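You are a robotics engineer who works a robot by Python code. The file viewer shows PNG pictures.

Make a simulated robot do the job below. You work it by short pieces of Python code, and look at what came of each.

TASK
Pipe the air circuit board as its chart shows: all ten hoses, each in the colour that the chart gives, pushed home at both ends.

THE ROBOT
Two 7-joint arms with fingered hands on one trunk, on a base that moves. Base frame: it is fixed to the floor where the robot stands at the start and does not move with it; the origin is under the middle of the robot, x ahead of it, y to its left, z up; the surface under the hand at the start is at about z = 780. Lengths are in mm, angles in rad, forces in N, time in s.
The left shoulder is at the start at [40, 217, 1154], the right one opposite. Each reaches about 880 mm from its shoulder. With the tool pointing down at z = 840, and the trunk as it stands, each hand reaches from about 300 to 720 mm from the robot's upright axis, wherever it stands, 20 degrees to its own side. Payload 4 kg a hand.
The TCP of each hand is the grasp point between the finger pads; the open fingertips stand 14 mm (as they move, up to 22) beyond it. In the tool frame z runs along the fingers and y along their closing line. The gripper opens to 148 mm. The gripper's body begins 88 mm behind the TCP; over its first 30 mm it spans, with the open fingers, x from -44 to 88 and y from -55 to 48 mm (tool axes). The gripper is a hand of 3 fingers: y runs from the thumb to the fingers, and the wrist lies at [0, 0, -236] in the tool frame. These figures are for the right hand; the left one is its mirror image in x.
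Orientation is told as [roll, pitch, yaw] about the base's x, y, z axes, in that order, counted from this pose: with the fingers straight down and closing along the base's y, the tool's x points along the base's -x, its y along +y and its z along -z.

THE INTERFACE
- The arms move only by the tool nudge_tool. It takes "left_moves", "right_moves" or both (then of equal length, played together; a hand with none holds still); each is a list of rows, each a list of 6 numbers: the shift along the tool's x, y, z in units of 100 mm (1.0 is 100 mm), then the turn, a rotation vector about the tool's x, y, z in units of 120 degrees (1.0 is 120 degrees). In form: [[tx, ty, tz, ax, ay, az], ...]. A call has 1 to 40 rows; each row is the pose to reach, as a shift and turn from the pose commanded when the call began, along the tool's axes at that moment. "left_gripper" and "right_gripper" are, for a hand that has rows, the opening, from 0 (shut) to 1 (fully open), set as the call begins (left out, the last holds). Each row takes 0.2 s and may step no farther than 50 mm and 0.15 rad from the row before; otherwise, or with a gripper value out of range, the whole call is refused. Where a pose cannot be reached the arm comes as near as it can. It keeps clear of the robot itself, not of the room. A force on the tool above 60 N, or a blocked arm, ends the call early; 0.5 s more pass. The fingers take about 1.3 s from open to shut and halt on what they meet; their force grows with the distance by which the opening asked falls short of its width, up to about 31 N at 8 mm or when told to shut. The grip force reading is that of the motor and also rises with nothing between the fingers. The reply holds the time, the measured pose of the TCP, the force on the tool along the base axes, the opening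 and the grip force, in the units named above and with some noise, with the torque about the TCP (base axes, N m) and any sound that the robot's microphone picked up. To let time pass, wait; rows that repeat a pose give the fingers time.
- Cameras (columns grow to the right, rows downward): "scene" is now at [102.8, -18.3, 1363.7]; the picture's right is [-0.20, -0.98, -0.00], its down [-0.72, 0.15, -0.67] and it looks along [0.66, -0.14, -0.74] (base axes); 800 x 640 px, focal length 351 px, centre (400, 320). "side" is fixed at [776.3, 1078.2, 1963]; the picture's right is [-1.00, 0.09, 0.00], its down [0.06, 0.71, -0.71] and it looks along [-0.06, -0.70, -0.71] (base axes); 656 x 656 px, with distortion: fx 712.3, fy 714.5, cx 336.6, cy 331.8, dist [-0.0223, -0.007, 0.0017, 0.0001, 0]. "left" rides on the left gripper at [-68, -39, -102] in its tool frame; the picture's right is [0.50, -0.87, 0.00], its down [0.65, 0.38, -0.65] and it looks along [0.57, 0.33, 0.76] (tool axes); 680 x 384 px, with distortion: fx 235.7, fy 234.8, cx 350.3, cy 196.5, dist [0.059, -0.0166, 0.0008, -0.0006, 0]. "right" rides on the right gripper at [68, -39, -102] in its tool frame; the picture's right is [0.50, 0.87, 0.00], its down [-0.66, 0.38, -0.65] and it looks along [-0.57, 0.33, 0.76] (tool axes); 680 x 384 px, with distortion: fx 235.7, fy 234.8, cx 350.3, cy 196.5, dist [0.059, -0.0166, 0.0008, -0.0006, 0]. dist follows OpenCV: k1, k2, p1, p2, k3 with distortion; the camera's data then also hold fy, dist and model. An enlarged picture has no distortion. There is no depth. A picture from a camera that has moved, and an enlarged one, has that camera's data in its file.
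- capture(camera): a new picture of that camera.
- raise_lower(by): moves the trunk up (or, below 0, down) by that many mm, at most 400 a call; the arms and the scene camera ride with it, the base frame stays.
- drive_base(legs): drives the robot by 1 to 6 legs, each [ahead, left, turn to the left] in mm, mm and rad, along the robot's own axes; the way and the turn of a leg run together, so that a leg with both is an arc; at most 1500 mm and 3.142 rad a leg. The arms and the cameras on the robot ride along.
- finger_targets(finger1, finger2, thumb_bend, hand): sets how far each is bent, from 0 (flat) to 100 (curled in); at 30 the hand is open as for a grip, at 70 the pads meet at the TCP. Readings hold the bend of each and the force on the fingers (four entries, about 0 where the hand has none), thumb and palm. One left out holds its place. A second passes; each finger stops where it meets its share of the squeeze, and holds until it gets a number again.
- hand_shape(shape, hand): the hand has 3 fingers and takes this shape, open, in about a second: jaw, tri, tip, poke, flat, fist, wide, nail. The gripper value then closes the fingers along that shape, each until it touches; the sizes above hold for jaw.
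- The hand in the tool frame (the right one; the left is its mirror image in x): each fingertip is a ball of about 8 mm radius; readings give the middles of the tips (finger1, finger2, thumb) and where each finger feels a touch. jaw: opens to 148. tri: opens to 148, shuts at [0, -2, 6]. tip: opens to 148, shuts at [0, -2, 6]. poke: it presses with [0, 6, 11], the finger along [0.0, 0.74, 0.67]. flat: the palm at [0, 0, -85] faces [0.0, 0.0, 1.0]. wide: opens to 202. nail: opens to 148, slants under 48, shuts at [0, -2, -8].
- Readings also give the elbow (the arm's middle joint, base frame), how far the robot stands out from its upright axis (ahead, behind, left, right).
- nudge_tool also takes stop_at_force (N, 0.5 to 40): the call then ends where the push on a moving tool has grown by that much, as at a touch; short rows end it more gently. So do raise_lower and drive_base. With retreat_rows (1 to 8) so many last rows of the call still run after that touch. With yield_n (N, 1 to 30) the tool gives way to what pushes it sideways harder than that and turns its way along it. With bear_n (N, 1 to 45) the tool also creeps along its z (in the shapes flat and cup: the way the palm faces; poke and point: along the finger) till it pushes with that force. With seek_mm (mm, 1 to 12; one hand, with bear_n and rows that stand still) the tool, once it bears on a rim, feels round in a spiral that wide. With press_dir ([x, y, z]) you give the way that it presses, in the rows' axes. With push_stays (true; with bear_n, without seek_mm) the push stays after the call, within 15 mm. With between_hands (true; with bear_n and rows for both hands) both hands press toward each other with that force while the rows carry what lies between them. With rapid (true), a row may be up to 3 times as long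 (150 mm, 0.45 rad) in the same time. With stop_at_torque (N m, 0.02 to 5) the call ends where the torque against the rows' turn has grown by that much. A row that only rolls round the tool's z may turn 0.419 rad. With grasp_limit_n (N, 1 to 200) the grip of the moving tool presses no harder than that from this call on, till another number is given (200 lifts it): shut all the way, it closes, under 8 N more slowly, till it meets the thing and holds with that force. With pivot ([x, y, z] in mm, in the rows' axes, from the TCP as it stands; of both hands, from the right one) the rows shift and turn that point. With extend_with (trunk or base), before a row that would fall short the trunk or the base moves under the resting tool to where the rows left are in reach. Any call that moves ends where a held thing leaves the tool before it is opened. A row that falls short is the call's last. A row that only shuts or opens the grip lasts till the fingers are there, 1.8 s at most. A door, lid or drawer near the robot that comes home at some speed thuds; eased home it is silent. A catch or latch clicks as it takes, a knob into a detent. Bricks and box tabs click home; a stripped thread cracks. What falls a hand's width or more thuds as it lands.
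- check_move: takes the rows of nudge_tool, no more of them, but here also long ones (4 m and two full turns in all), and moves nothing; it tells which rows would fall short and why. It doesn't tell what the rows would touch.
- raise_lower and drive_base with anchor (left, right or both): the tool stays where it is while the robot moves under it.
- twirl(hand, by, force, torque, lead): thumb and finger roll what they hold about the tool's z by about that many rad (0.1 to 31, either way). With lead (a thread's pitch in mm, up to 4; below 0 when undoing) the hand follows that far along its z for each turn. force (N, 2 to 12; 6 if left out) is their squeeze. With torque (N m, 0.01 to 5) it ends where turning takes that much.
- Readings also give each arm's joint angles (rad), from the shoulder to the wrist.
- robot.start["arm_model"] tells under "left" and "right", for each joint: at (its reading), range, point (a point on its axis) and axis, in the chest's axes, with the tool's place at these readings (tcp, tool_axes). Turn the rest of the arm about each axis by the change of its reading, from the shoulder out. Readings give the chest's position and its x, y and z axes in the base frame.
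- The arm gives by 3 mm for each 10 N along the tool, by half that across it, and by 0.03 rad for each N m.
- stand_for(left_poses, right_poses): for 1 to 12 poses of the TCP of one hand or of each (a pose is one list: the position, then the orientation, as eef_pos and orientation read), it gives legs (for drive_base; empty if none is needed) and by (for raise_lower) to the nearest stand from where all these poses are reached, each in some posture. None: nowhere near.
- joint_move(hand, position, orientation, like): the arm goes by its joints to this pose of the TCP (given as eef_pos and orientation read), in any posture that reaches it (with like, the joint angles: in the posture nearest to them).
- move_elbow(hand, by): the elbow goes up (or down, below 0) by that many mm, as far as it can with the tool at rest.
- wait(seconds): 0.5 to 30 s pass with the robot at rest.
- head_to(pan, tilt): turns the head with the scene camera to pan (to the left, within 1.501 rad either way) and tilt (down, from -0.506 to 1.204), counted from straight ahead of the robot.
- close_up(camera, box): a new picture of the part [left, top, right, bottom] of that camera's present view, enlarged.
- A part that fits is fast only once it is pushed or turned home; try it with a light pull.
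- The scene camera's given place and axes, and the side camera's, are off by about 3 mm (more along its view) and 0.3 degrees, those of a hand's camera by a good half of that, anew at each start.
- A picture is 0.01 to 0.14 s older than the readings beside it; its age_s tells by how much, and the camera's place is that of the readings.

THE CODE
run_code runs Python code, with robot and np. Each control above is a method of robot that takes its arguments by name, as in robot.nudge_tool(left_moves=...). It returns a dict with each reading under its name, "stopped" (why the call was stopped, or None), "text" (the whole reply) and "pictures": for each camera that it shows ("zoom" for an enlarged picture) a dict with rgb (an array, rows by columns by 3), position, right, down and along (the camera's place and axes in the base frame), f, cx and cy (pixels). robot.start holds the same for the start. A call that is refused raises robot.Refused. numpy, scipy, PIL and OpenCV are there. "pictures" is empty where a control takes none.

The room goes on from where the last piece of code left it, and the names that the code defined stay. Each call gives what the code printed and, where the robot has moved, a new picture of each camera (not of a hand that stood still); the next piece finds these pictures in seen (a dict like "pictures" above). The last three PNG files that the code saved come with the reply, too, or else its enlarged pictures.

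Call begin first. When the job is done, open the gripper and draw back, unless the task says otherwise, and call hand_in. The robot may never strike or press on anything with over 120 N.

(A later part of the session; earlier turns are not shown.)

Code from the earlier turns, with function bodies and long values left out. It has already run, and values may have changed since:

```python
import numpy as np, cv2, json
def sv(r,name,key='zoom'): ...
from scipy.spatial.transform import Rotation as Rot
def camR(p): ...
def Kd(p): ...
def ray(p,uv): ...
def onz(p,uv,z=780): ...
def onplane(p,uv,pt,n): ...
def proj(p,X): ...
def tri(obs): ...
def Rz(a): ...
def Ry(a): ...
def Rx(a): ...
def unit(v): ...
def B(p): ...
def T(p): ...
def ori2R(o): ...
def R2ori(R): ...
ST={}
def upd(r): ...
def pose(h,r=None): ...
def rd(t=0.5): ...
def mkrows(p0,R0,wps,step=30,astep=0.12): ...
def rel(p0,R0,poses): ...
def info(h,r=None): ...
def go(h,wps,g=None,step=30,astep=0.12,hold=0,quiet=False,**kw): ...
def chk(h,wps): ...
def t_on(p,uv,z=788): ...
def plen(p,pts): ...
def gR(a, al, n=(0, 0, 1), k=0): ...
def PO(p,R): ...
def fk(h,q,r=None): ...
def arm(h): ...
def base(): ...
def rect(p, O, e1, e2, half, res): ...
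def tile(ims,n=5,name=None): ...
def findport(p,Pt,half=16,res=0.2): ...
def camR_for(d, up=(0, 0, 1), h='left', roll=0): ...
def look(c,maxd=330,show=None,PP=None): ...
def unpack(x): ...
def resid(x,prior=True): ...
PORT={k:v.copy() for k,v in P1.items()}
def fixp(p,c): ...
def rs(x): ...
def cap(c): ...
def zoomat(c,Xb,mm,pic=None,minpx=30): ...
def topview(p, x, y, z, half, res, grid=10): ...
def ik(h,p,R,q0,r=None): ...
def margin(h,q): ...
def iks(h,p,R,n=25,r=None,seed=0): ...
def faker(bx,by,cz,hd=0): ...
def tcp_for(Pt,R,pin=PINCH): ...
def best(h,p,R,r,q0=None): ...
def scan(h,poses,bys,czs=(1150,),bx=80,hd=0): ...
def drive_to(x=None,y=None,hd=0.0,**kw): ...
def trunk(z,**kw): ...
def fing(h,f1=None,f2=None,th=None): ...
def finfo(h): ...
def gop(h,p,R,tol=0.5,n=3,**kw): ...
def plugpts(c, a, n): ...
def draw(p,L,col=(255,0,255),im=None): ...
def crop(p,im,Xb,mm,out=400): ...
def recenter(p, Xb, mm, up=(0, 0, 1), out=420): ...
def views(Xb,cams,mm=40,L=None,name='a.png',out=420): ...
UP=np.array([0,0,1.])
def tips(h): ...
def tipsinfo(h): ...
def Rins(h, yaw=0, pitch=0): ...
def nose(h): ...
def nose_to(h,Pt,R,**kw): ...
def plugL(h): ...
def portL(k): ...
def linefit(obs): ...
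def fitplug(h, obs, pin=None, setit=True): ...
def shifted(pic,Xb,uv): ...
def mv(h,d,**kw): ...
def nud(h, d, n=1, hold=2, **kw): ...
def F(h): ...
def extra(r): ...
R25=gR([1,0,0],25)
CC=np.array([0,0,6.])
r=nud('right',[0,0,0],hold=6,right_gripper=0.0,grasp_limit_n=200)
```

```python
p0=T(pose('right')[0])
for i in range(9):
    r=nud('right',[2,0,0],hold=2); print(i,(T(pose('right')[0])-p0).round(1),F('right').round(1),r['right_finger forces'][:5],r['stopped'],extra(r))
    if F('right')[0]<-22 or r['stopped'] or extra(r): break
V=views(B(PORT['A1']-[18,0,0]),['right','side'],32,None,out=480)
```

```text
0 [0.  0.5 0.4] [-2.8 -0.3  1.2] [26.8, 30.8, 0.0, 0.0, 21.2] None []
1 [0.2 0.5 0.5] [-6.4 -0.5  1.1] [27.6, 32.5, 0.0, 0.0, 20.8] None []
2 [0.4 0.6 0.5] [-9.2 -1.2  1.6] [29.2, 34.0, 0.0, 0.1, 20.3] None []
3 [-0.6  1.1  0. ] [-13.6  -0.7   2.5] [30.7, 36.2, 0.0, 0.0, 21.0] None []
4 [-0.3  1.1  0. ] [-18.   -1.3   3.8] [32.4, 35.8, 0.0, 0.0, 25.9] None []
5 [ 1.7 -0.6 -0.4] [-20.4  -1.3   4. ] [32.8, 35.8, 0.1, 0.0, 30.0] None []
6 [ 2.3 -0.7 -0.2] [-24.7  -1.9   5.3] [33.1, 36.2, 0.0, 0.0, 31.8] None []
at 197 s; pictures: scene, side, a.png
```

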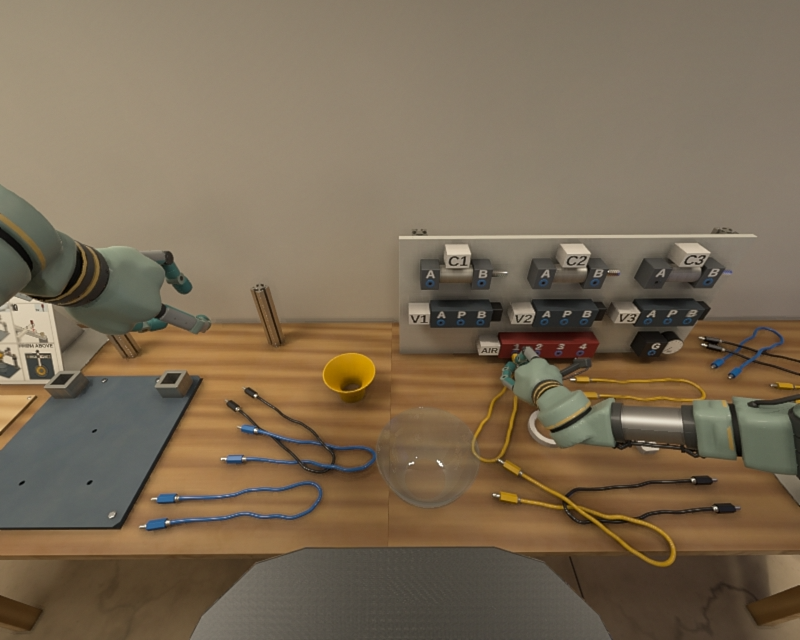

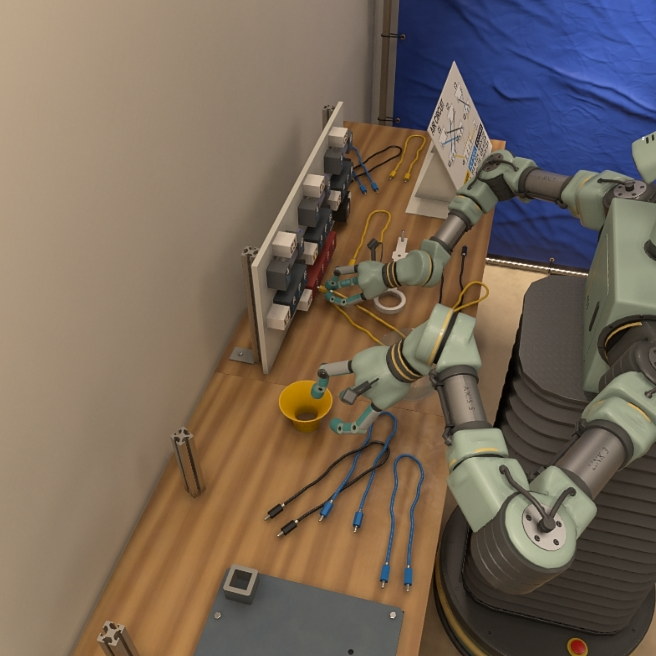

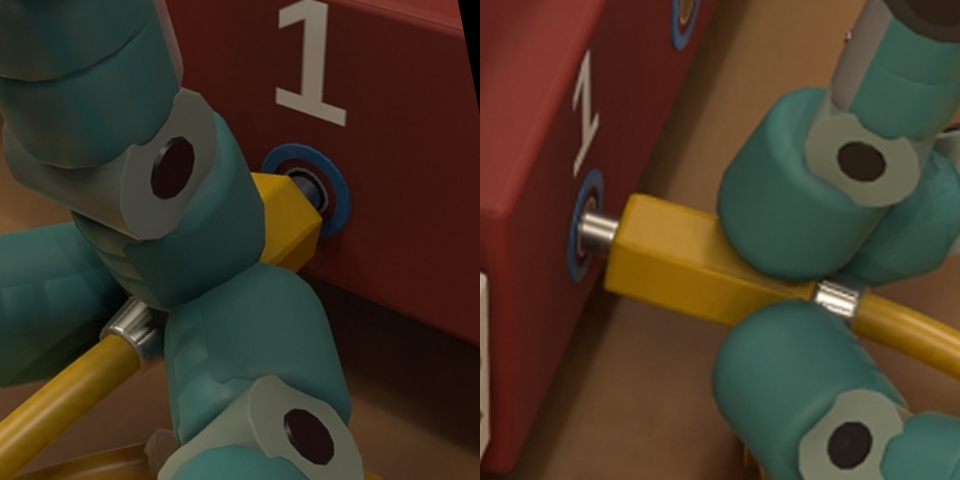

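```python
print([k for k in r.keys()])
for i in range(12):
    r=nud('right',[-2,0,0],hold=2); print(i,(T(pose('right')[0])-p0).round(1),F('right').round(1),T(r['right_torque']),r['stopped'],extra(r))
    if F('right')[0]>5 or r['stopped'] or extra(r) or (T(pose('right')[0])-p0)[0]<-3: break
V=views(B(PORT['A1']-[14,0,0]),['right','side','left'],24,None,out=480)
```

```text
['stopped', 'text', 't', 'left_eef_pos', 'left_orientation', 'left_ft_force', 'left_mean force', 'left_torque', 'left_gripper_width', 'left_gripper_force', 'left_shape', 'left_bend', 'left_finger forces', 'left_fingertips', 'left_joint angles', 'left_elbow', 'right_eef_pos', 'right_orientation', 'right_ft_force', 'right_mean force', 'right_torque', 'right_gripper_width', 'right_gripper_force', 'right_shape', 'right_bend', 'right_finger forces', 'right_fingertips', 'right_touch', 'right_joint angles', 'right_elbow', "right joints allow a turn about the tool's z of", 'trunk travel left (down, up)', 'robot x, y, heading', 'stands out', 'chest position', 'chest axes', 'head pan, tilt', 'pictures']
0 [ 2.3 -0.7 -0.4] [-21.8  -1.9   5.5] [ 0.03  0.04 -0.06] None []
1 [ 2.  -0.7 -0.4] [-16.7  -1.4   3.6] [0.02 0.03 0.03] None []
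2 [ 1.9 -0.6 -0.3] [-12.   -1.4   2.1] [0.03 0.06 0.01] None []
3 [ 1.6 -0.6 -0.5] [-8.8 -1.1  2.2] [0.01 0.03 0.03] None []
4 [ 1.4 -0.6 -0.5] [-5.9 -1.2  1.9] [-0.02  0.02  0.05] None []
5 [ 1.5  0.1 -0.2] [-2.   0.2  0.9] [ 0.   -0.03  0.08] None []
6 [-0.  -1.2  0.1] [-1.1 -0.1  0.1] [-0.03  0.03  0.04] None []
7 [-0.3 -1.2  0.1] [ 2.7 -0.4 -0.1] [-0.02  0.    0.03] None []
8 [ 0.2 -0.2  0.5] [ 5.7 -0.3  0.6] [0.01 0.03 0.06] None []
at 205 s; pictures: scene, side, a.png
```

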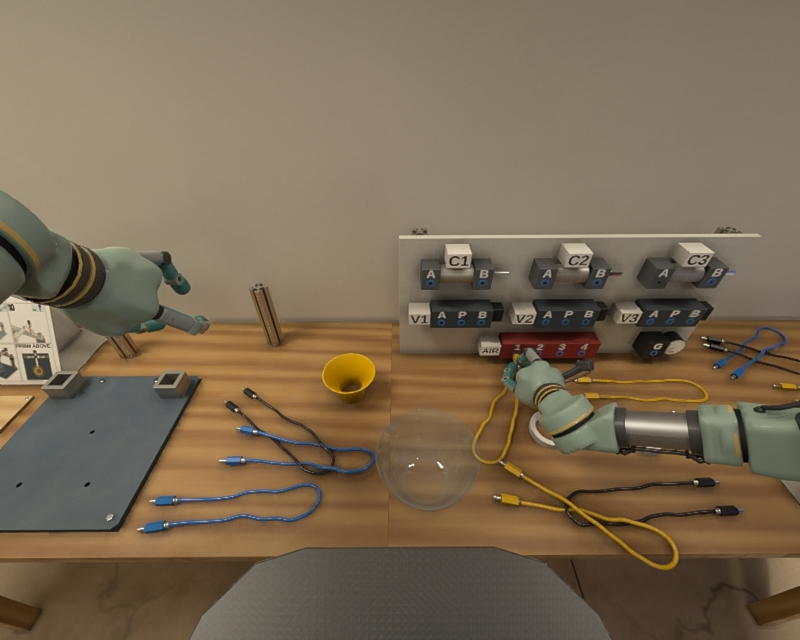

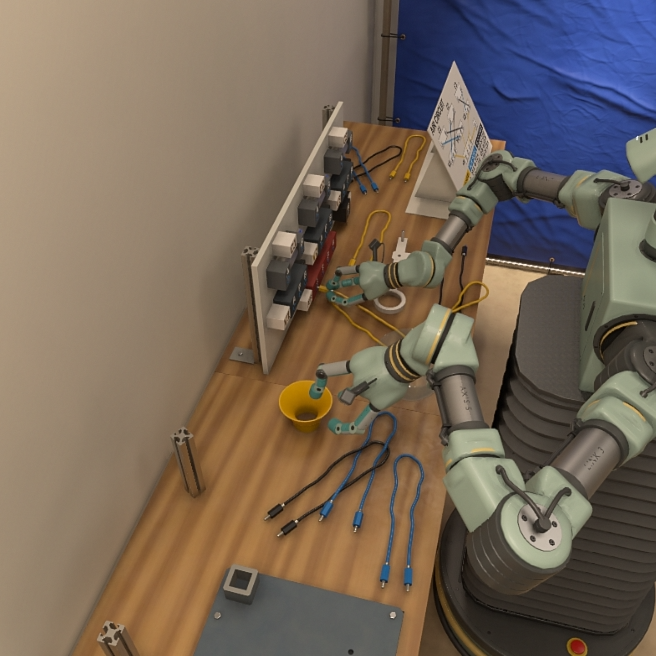

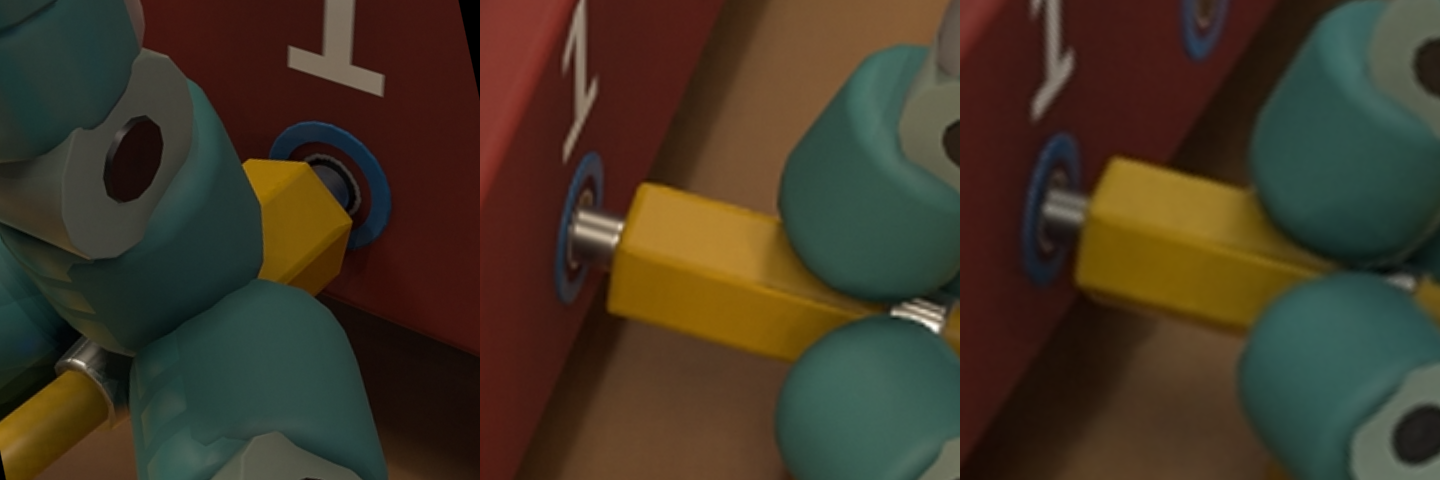

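```python
def gapview():
    z=zoomat('side',B(PORT['A1']-[14,0,0]),28); return recenter(z,B(PORT['A1']-[14,0,0]),24,out=360)['rgb']
ims=[]
r=nud('right',[10,0,0],n=5); print((T(pose('right')[0])-p0).round(1),F('right').round(1))
for d in ([0,0,2],[0,0,2],[0,-2,0],[0,-2,0],[0,0,-3],[0,4,0]):
    r=nud('right',d,n=2); print(d,(T(pose('right')[0])-p0).round(1),F('right').round(1),T(r['right_torque']),r['stopped'],extra(r)); ims.append(gapview())
tile(ims,3,'a.png')
```

```text
[-0.2 -0.6 -0.3] [-11.1  -1.2   1.7]
[0, 0, 2] [-0.1 -0.6  0. ] [-12.   -0.9   0.6] [-0.01  0.14  0.01] None []
[0, 0, 2] [ 0.4 -1.1  1.2] [-11.   -0.1  -0.9] [0.01 0.14 0.02] None []
[0, -2, 0] [ 0.6 -1.5  1.4] [-10.4   0.7  -1.9] [-0.01  0.17  0.07] None []
[0, -2, 0] [0.3 0.1 0.3] [-9.7  2.7 -1.1] [0.03 0.13 0.12] None []
[0, 0, -3] [ 0.2  0.1 -0.1] [-9.5  3.1  0.9] [0.05 0.06 0.13] None []
[0, 4, 0] [ 0.2  0.6 -0.2] [-9.1  0.5  1.1] [-0.01  0.08  0.08] None []
at 212 s; pictures: scene, side, a.png
```

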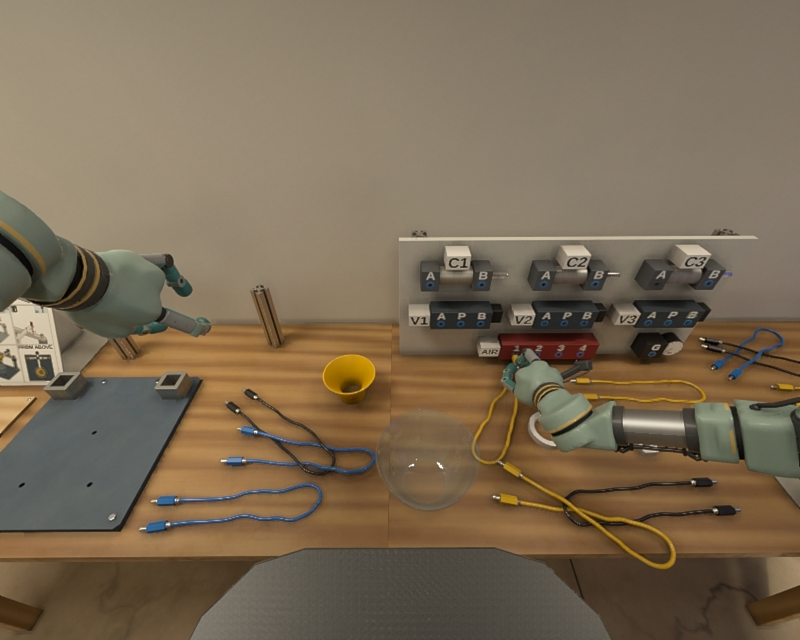

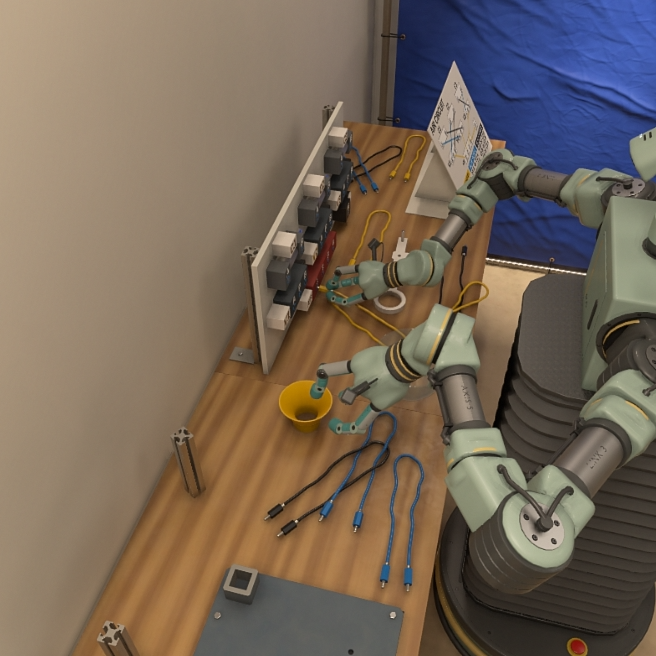

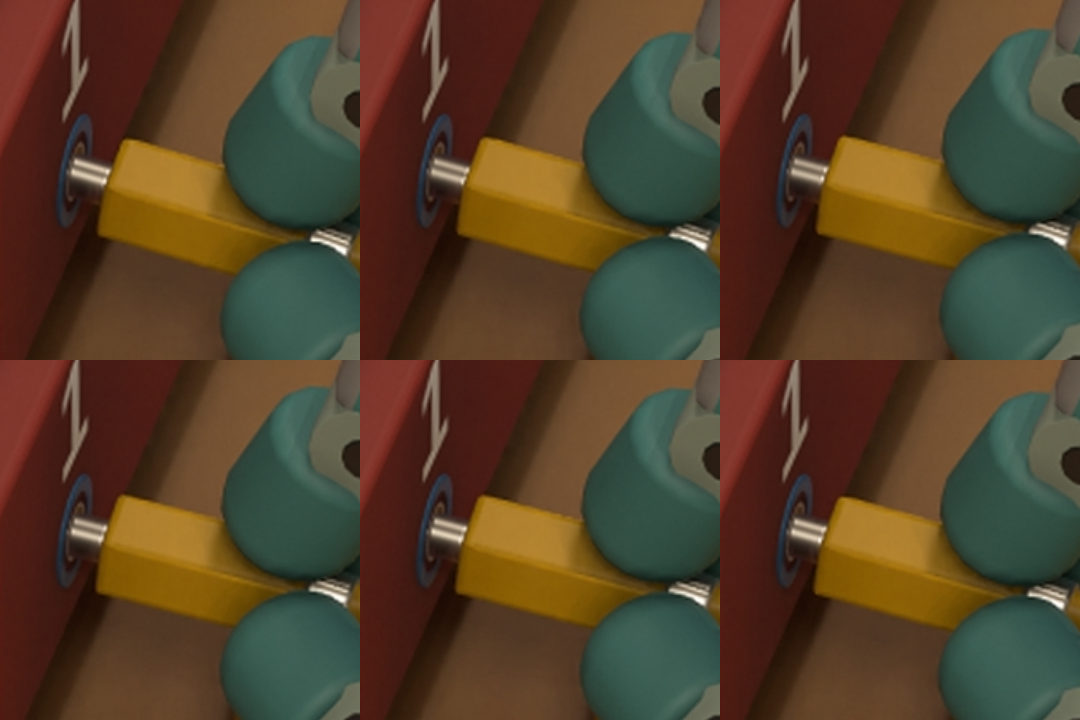

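```python
ims=[gapview()]
for i in range(6):
    r=nud('right',[3,0,0],n=1); print((T(pose('right')[0])-p0).round(1),F('right').round(1),r['right_finger forces'][:5],r['stopped'],extra(r))
    if i%2==1: ims.append(gapview())
    if F('right')[0]<-33 or r['stopped']: break
ims.append(gapview())
f=F('right'); r=nud('right',[f[0]/1.8,0,0],n=5); print(F('right')); ims.append(gapview())
tile(ims,3,'a.png')
```

```text
[ 1.2  0.6 -0.6] [-14.9  -0.2   2.5] [29.2, 33.4, 0.0, 0.0, 27.9] None []
[ 1.6  0.7 -0.6] [-21.1  -1.3   2.9] [30.4, 35.7, 0.0, 0.0, 28.7] None []
[ 2.1 -0.1  0.7] [-27.7  -1.9   6.1] [30.7, 37.3, 0.0, 0.0, 31.0] None []
[2.  0.5 0.8] [-31.5  -3.    6. ] [32.1, 38.6, 0.0, 0.1, 30.3] None []
[ 3.8  1.5 -0.4] [-35.   -3.5   7.6] [33.3, 39.1, 0.0, 0.0, 32.1] None []
[-4.26 -0.8   2.27]
at 217 s; pictures: scene, side, a.png
```

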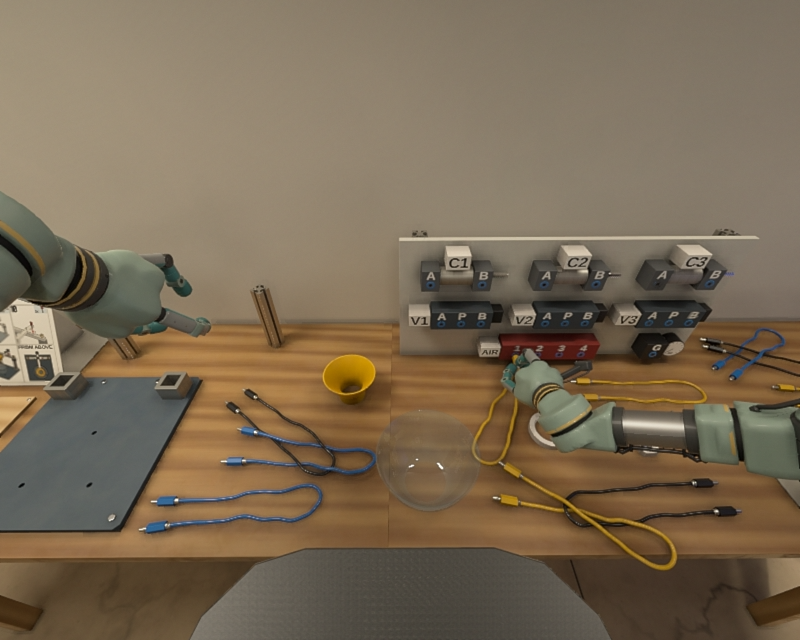

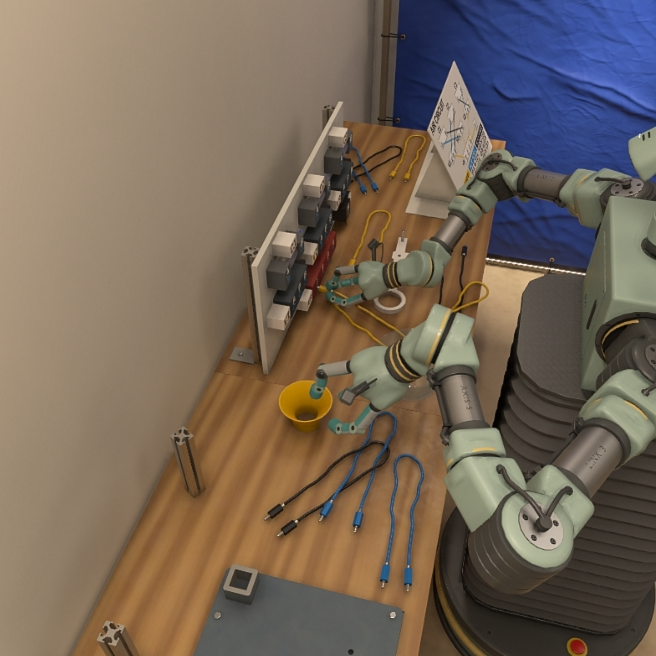

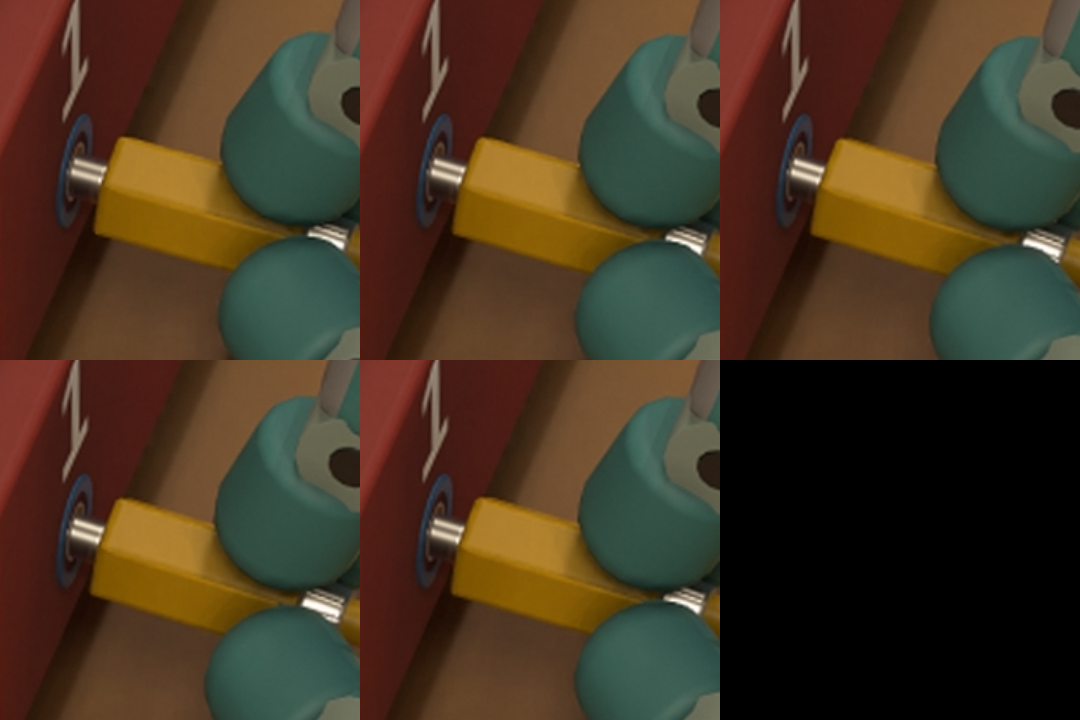

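```python
r=nud('right',[-2,0,1],n=1)
r=nud('right',[0,0,0],hold=5,right_gripper=0.17); print(r['stopped'],F('right'),T(r['right_torque'])); finfo('right')
r=nud('right',[-25,0,0],n=4); rd(1); print(F('right'),T(ST['r']['right_torque']))
LA=plugpts(B(PORT['A1']+[-4.5-14,0,0]),B([1,-0.003,0]),UP)
V=views(B(PORT['A1']-[18,0,0]),['right','side','scene'],28,LA+portL('A1'),out=480)
```

```text
None [ 0.2   0.19 -0.31] [-0.01 -0.01 -0.02]
right bend [63.0, 63.0, 63.0] tips [[18.0, 10.9, 5.8], [-18.0, 10.0, 6.3], [-0.3, -19.5, 6.4]] ff [0.0, 0.0, 0.1, 0.0, 0.1, 0.0] gf 0.1 []
[ 0.07 -0.23 -0.14] [ 0.02 -0.02 -0.03]
at 223 s; pictures: scene, right, side, a.png
```

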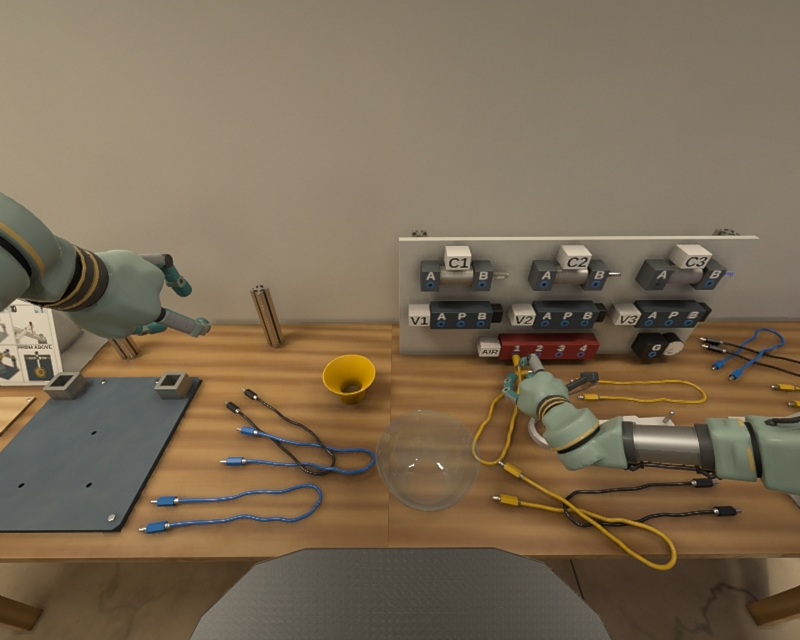

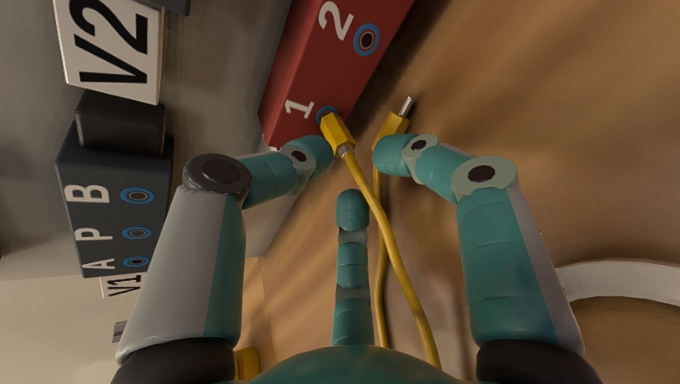

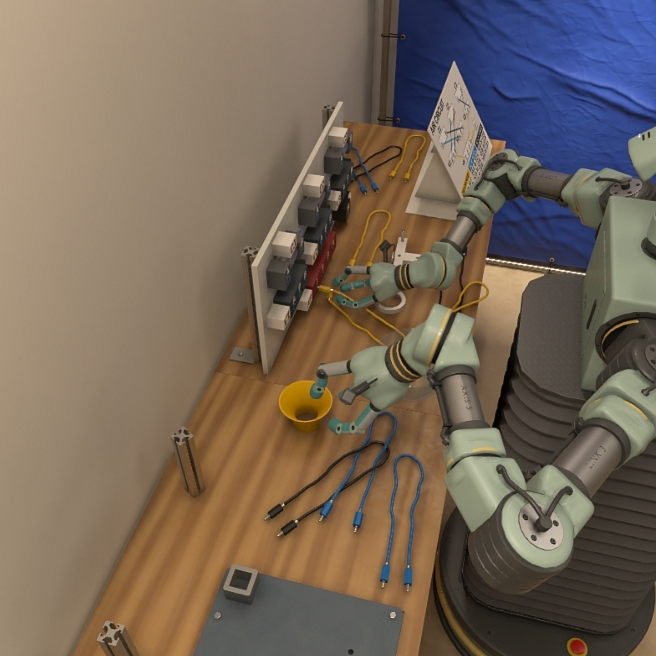

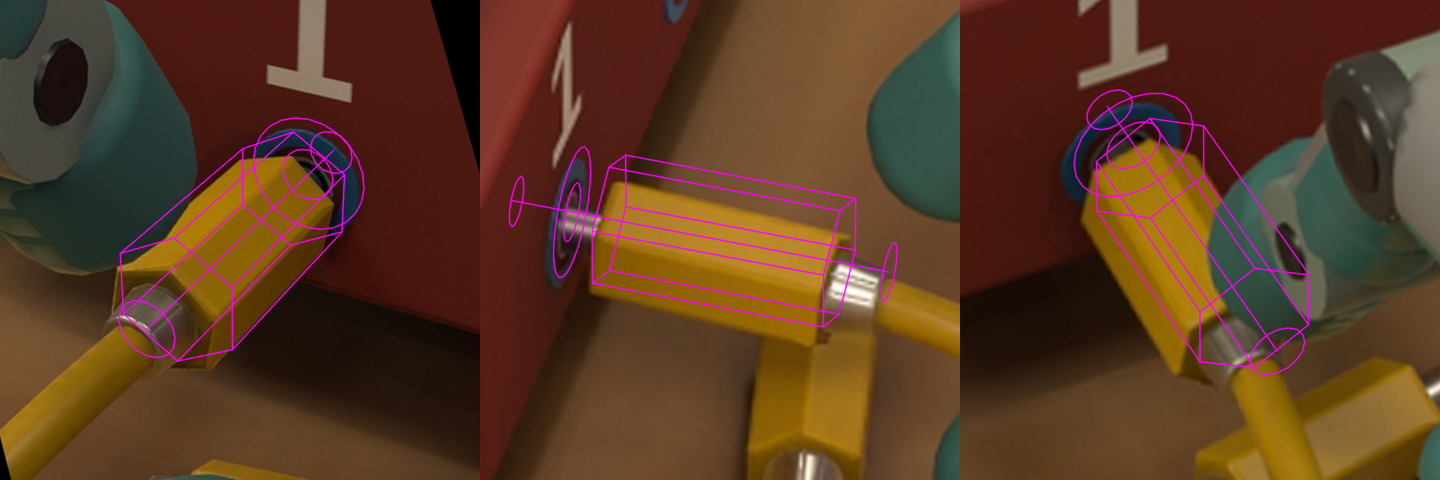

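```python
r=nud('right',[0,2,-3],n=1)
r=nud('right',[0,0,0],hold=7,right_gripper=0.0,grasp_limit_n=15); print(F('right')); finfo('right')
p0=T(pose('right')[0]); ims=[gapview()]
for i in range(5):
    r=nud('right',[-2,0,0],hold=2); print(i,(T(pose('right')[0])-p0).round(1),F('right').round(1),r['stopped'],extra(r)); ims.append(gapview())
    if F('right')[0]>5 or r['stopped']: break
tile(ims,3,'a.png')
```

```text
[-1.83  0.14  0.03]
right bend [69.0, 69.0, 70.0] tips [[6.4, 4.0, 7.3], [-8.4, 4.6, 7.2], [-0.4, -4.8, 5.9]] ff [0.0, 0.1, 0.0, 0.0, 0.1, 0.1] gf 15.2 []
0 [-0.4  0.3  0.3] [-1.8 -0.4 -0. ] None []
1 [-0.5  0.3  0.7] [ 1.7 -0.5  0.1] None []
2 [-3.7  0.5 -1.1] [ 3.5 -0.6  0.5] None []
3 [-4.2 -0.  -0.7] [ 2.6  0.2 -0.1] None []
4 [-8.5  0.6 -0.2] [ 0.1 -0.1 -0.1] None []
at 230 s; pictures: scene, right, side, a.png
```

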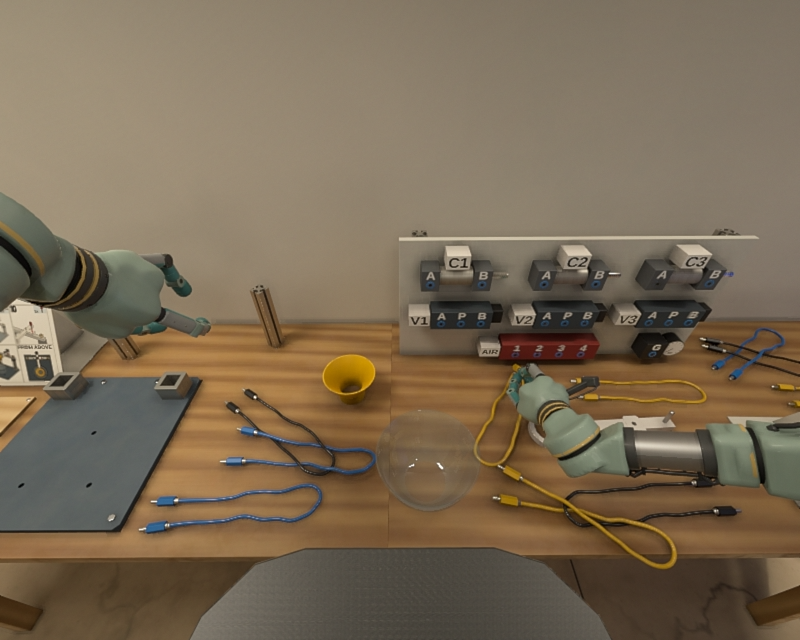

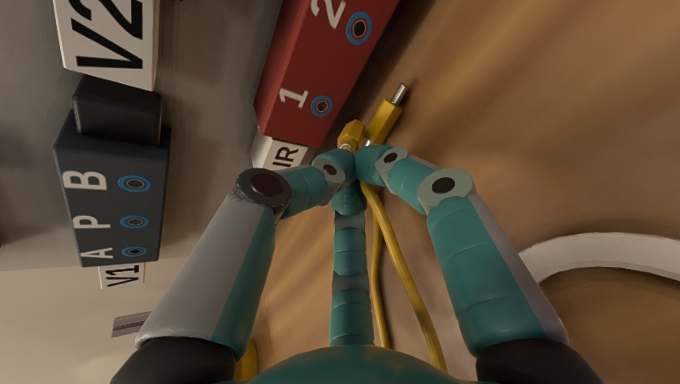

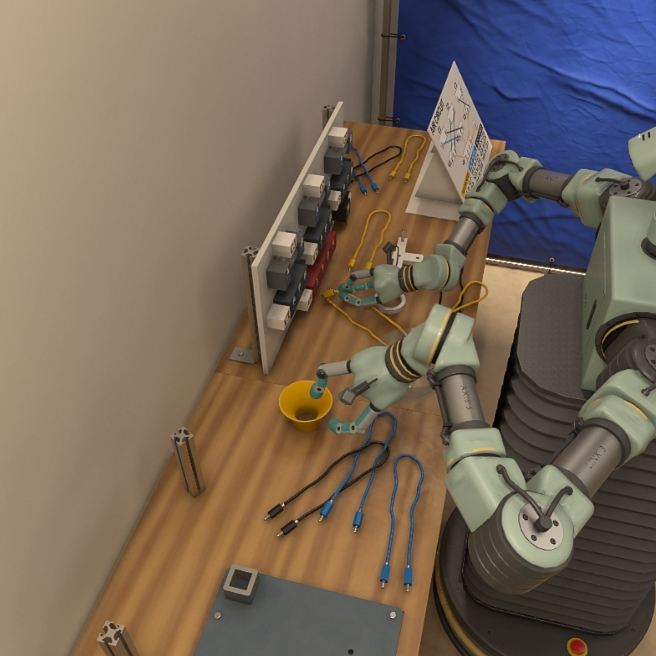

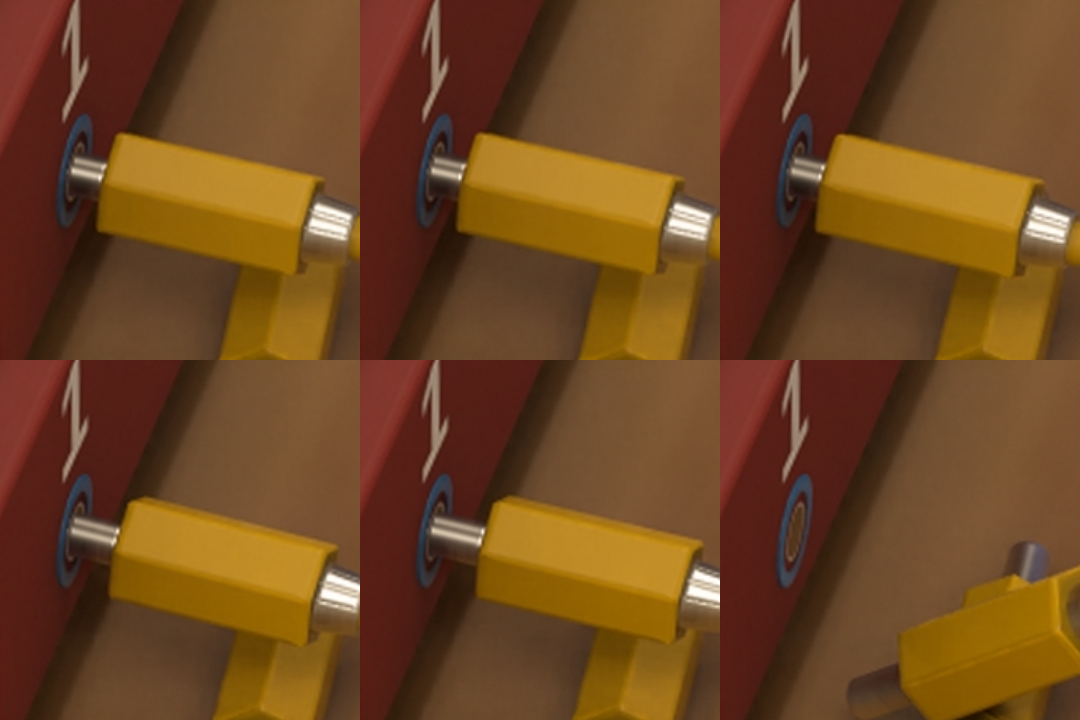

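```python
R50=gR([1,0,0],45)
r=go('right',[(tcp_for([660,20,850],R50,CC),R50),(tcp_for([640,75,830],R50,CC),R50),(tcp_for([655,95,800],R50,CC),R50)],step=12,astep=0.08)
r=nud('right',[0,0,0],hold=4,right_gripper=0.25)
r=go('right',[(tcp_for([655,95,830],R50,CC),R50),(tcp_for([600,-60,1000],R50,CC),R50)],step=25)
z=zoomat('scene',B([640,100,790]),130); tile([topview(z,630,110,787,(130,120),0.33,grid=20)],1,'a.png')
```

```text
right T [649.1  93.6 804.9] z [ 0.71 -0.   -0.71] y [-0.71 -0.01 -0.71] F [-0.3  0.9 -0.1] w 0.0 gf 6.8 stop None
right T [ 597.6  -61.  1005. ] z [ 0.7   0.   -0.71] y [-0.71  0.   -0.7 ] F [-0.   0.6 -0.1] w 37.3 gf 0.2 stop None
at 239 s; pictures: scene, right, side, a.png
```

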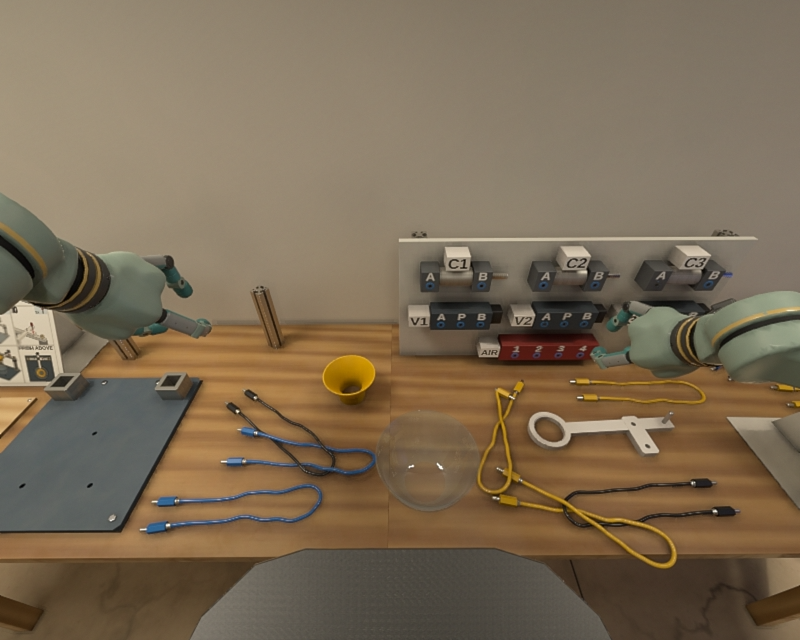

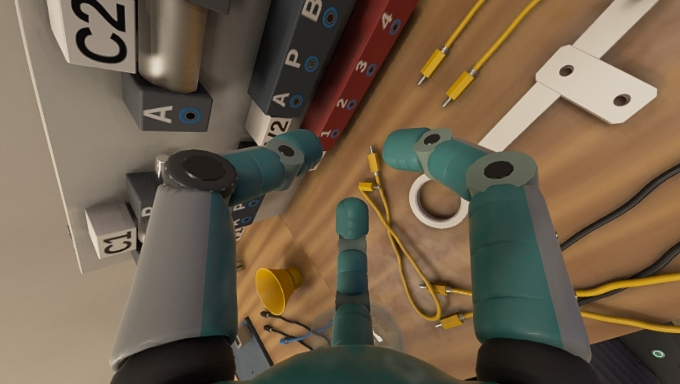

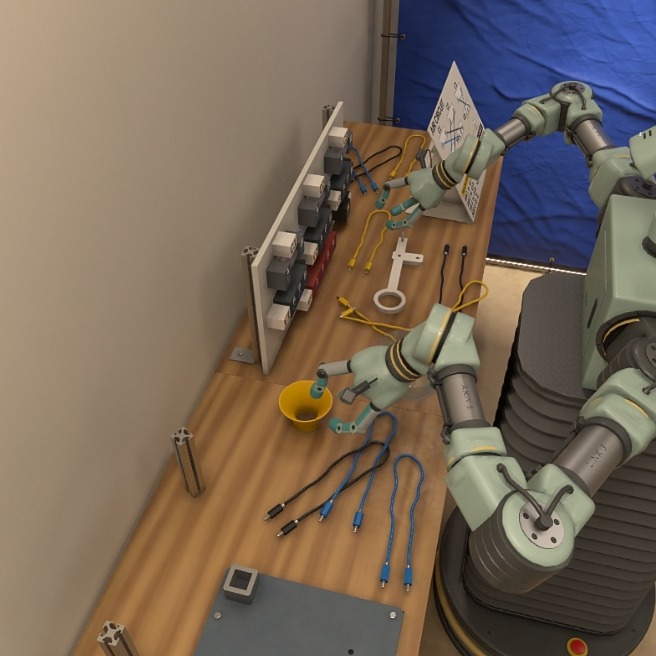

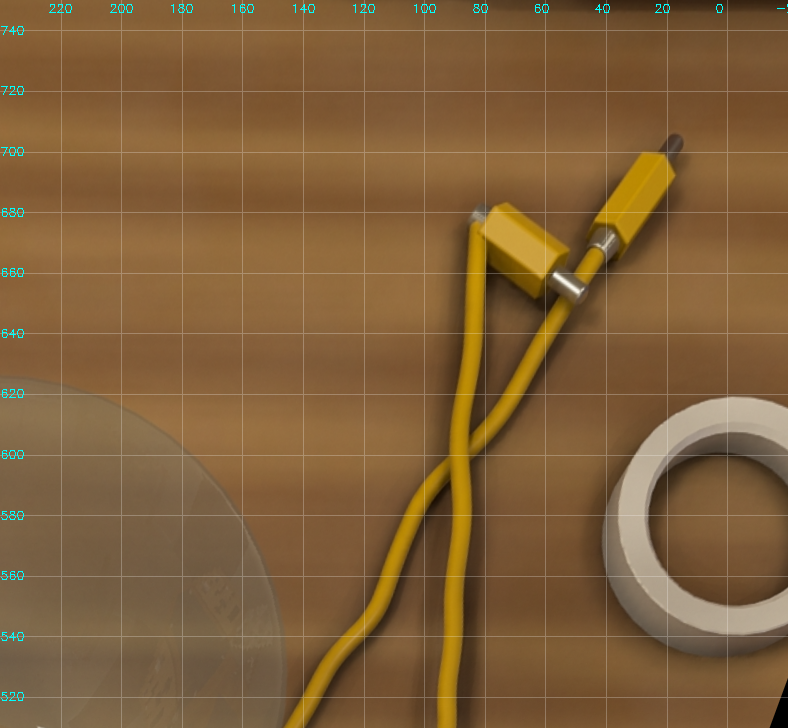

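```python
def vR(a):  # tool straight down, thumb toward a
    return gR(a,90)
Rv=gR([0.15,1,0],80)   # thumb to the left, hose runs along tool x
print(chk('right',[(tcp_for([655,80,860],Rv,CC),Rv)]).split('\n')[0])
r=go('right',[(tcp_for([640,60,900],Rv,CC),Rv),(tcp_for([650,82,815],Rv,CC),Rv)],g=0.2); arm('right')
r=go('right',[(tcp_for([650,82,783],Rv,CC),Rv)],step=2,stop_at_force=3,quiet=True)
r=nud('right',[0,0,1],hold=6,right_gripper=0.0,grasp_limit_n=10); finfo('right')
r=nud('right',[-5,70,8],n=8); info('right')
r=nud('right',[0,0,0],hold=4,right_gripper=0.25)
r=go('right',[(tcp_for([645,152,850],Rv,CC),Rv),(tcp_for([600,-60,1000],R50,CC),R50)],step=25)
z=zoomat('scene',B([640,100,790]),130); tile([topview(z,630,110,787,(130,120),0.33,grid=20)],1,'a.png')
```

```text
every row is in reach
right T [647.   77.3 844.1] z [ 0.03  0.17 -0.98] y [-0.15 -0.97 -0.18] F [ 0.7 -0.3 -0.7] w 31.0 gf 0.1 stop None
  !! off by 23.7 0.005 ['right hand out of reach, approached as far as the arm can: row 16 (row 16: joint 6, 7 at its end (1 is at the shoulder); short by 24.0 mm and 0.0 rad)']
right q [0.775, 0.234, -0.211, 1.41, 1.834, -2.838, -3.0] elbow [388.   2. 955.] wrist [ 636.   40. 1078.]
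right T [645.5  76.1 840.8] z [ 0.03  0.17 -0.98] y [-0.15 -0.97 -0.18] F [0.2 1.2 0. ] w 31.0 gf 0.1 stop None
  !! off by 52.3 0.007 ['right hand out of reach, approached as far as the arm can: row 3 (row 3: joint 6, 7 at its end (1 is at the shoulder); short by 3.0 mm and 0.0 rad)']
right bend [70.0, 70.0, 70.0] tips [[4.7, 2.9, 7.4], [-6.0, 3.1, 5.8], [0.4, -6.7, 6.0]] ff [0.1, 0.0, 0.0, 0.0, 0.0, 0.1] gf 10.0 []
right T [640.5 146.  848.8] z [ 0.03  0.17 -0.99] y [-0.15 -0.97 -0.17] F [-0.   0.1  0.3] w 0.0 gf 9.8 stop None
right T [ 594.3  -59.2 1004.1] z [ 0.71 -0.   -0.71] y [-0.71  0.   -0.71] F [-0.3 -0.2  0.3] w 35.9 gf 0.0 stop None
at 255 s; pictures: scene, side, a.png
```

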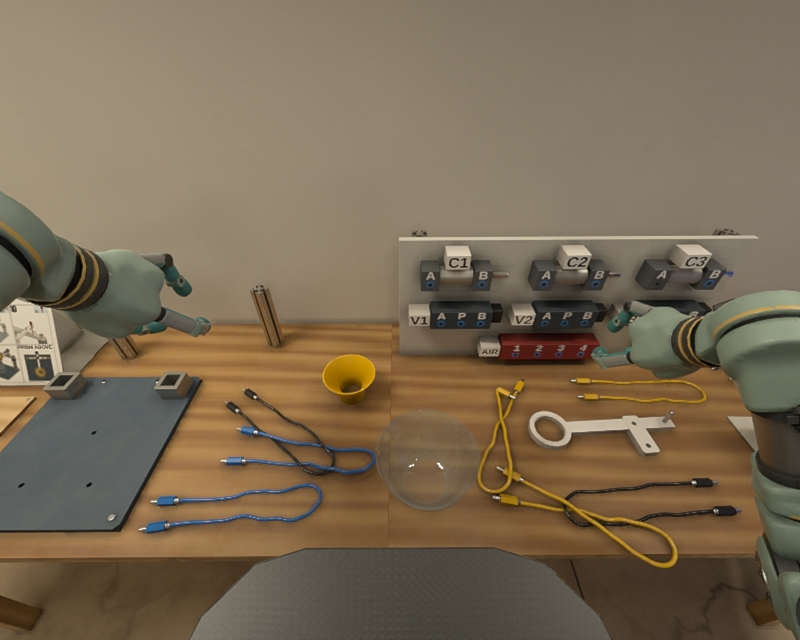

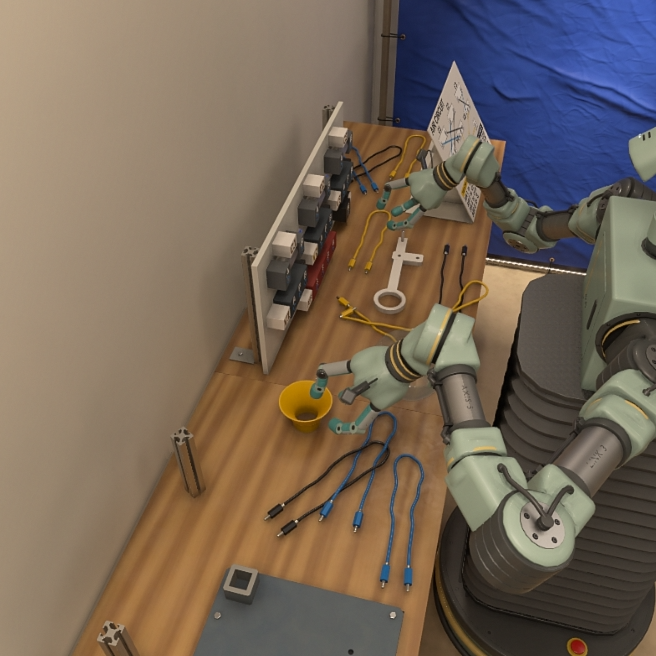

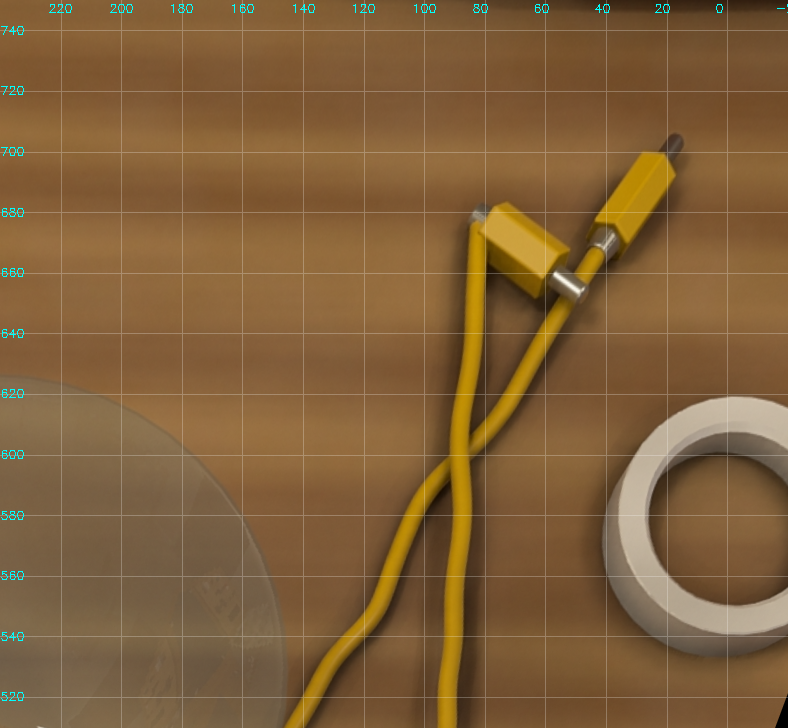

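```python
class Short(Exception): pass
def go(h,wps,g=None,step=30,astep=0.12,hold=0,quiet=False,check=True,**kw):
    p0,R0=pose(h); ps=mkrows(p0,R0,wps,step,astep); far=len(ps)>2 and (np.linalg.norm(ps[-1][0]-p0)>15 or len(ps)>15 or Rot.from_matrix(R0.T@ps[-1][1]).magnitude()>0.15)
    if check and far:
        t=robot.check_move(**{h+'_moves':rel(p0,R0,ps if len(ps)<=40 else mkrows(p0,R0,wps,step=80,astep=0.3))})['text']
        if 'every row is in reach' not in t: raise Short(t.split('\n')[0])
    ps+=[ps[-1]]*hold
    while ps:
        ch,ps=ps[:40],ps[40:]
        a={h+'_moves':rel(p0,R0,ch)}
        if g is not None: a[h+'_gripper']=float(g)
        r=upd(robot.nudge_tool(**a,**kw))
        if r['stopped']: break
        p0,R0=ch[-1]
    p,R=pose(h); e=np.linalg.norm(p-ch[-1][0]); ea=Rot.from_matrix(R.T@ch[-1][1]).magnitude()
    if not quiet: info(h)
    if r['stopped'] and 'as much as was asked' not in r['stopped']: info(h); raise Short(r['stopped'])
    if not r['stopped'] and (e>10 or ea>0.06) and 'bear_n' not in kw and 'yield_n' not in kw:
        info(h); arm(h); raise Short('off by %.1f %.3f %s'%(e,ea,[l for l in r['text'].split('\n') if 'short' in l]))
    el=T(r[h+'_elbow'])
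    if el[2]<1030: print('  low elbow',el.round())
    return r
def elbow(h,z):
    r=upd(robot.move_elbow(hand=h,by=float(z-ST['r'][h+'_elbow'][2]))); arm(h)
arm('right'); elbow('right',1230)
Rv=gR([0.2,-1,0],80)
r=go('right',[(tcp_for([640,60,920],Rv,CC),Rv),(tcp_for([650,84,815],Rv,CC),Rv)],g=0.2); arm('right')
r=go('right',[(tcp_for([650,84,783],Rv,CC),Rv)],step=2,stop_at_force=3)
r=nud('right',[0,0,1],hold=6,right_gripper=0.0,grasp_limit_n=10); finfo('right')
r=nud('right',[-5,70,8],n=8); info('right')
r=nud('right',[0,0,0],hold=4,right_gripper=0.25)
r=go('right',[(tcp_for([645,152,850],Rv,CC),Rv),(tcp_for([600,-60,1000],R50,CC),R50)],step=25)
z=zoomat('scene',B([640,100,790]),130); tile([topview(z,630,110,787,(130,120),0.33,grid=20)],1,'a.png')
```

```text
right q [0.501, 0.667, 0.03, 2.262, 1.555, -2.354, -1.861] elbow [ 281. -148.  952.] wrist [ 425.  -59. 1174.]
right q [1.887, 1.288, -2.002, 2.262, 1.155, -1.213, -1.588] elbow [ 242. -265. 1217.] wrist [ 426.  -58. 1174.]
right T [649.5  83.6 822.3] z [ 0.04 -0.17 -0.99] y [-0.19  0.97 -0.17] F [-0.6 -0.2 -0.4] w 29.9 gf 0.1 stop None
right q [1.571, 0.436, -2.061, 1.367, 1.941, -1.424, -0.396] elbow [ 460.  -51. 1184.] wrist [ 637.  125. 1058.]
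right T [649.5  85.1 804.5] z [ 0.04 -0.17 -0.98] y [-0.19  0.97 -0.17] F [-0.2 -0.2  2.4] w 28.1 gf 0.1 stop stopped in row 11 (right hand): the force on the tool changed by as much as was asked; the commanded pose now lies on the row's line, as far along as the tool got
right bend [70.0, 70.0, 70.0] tips [[5.1, 3.9, 8.4], [-6.5, 3.6, 7.7], [-0.2, -5.9, 7.1]] ff [0.0, 0.1, 0.0, 0.1, 0.0, 0.0] gf 10.5 []
right T [644.9 155.5 812.9] z [ 0.03 -0.17 -0.98] y [-0.19  0.97 -0.17] F [-0.5 -0.1 -0.6] w 0.0 gf 9.8 stop None
right T [ 599.1  -62.4 1003.8] z [ 0.71  0.   -0.71] y [-0.71 -0.   -0.71] F [ 0.3 -0.2  0.1] w 36.8 gf 0.1 stop None
at 275 s; pictures: scene, right, side, a.png
```

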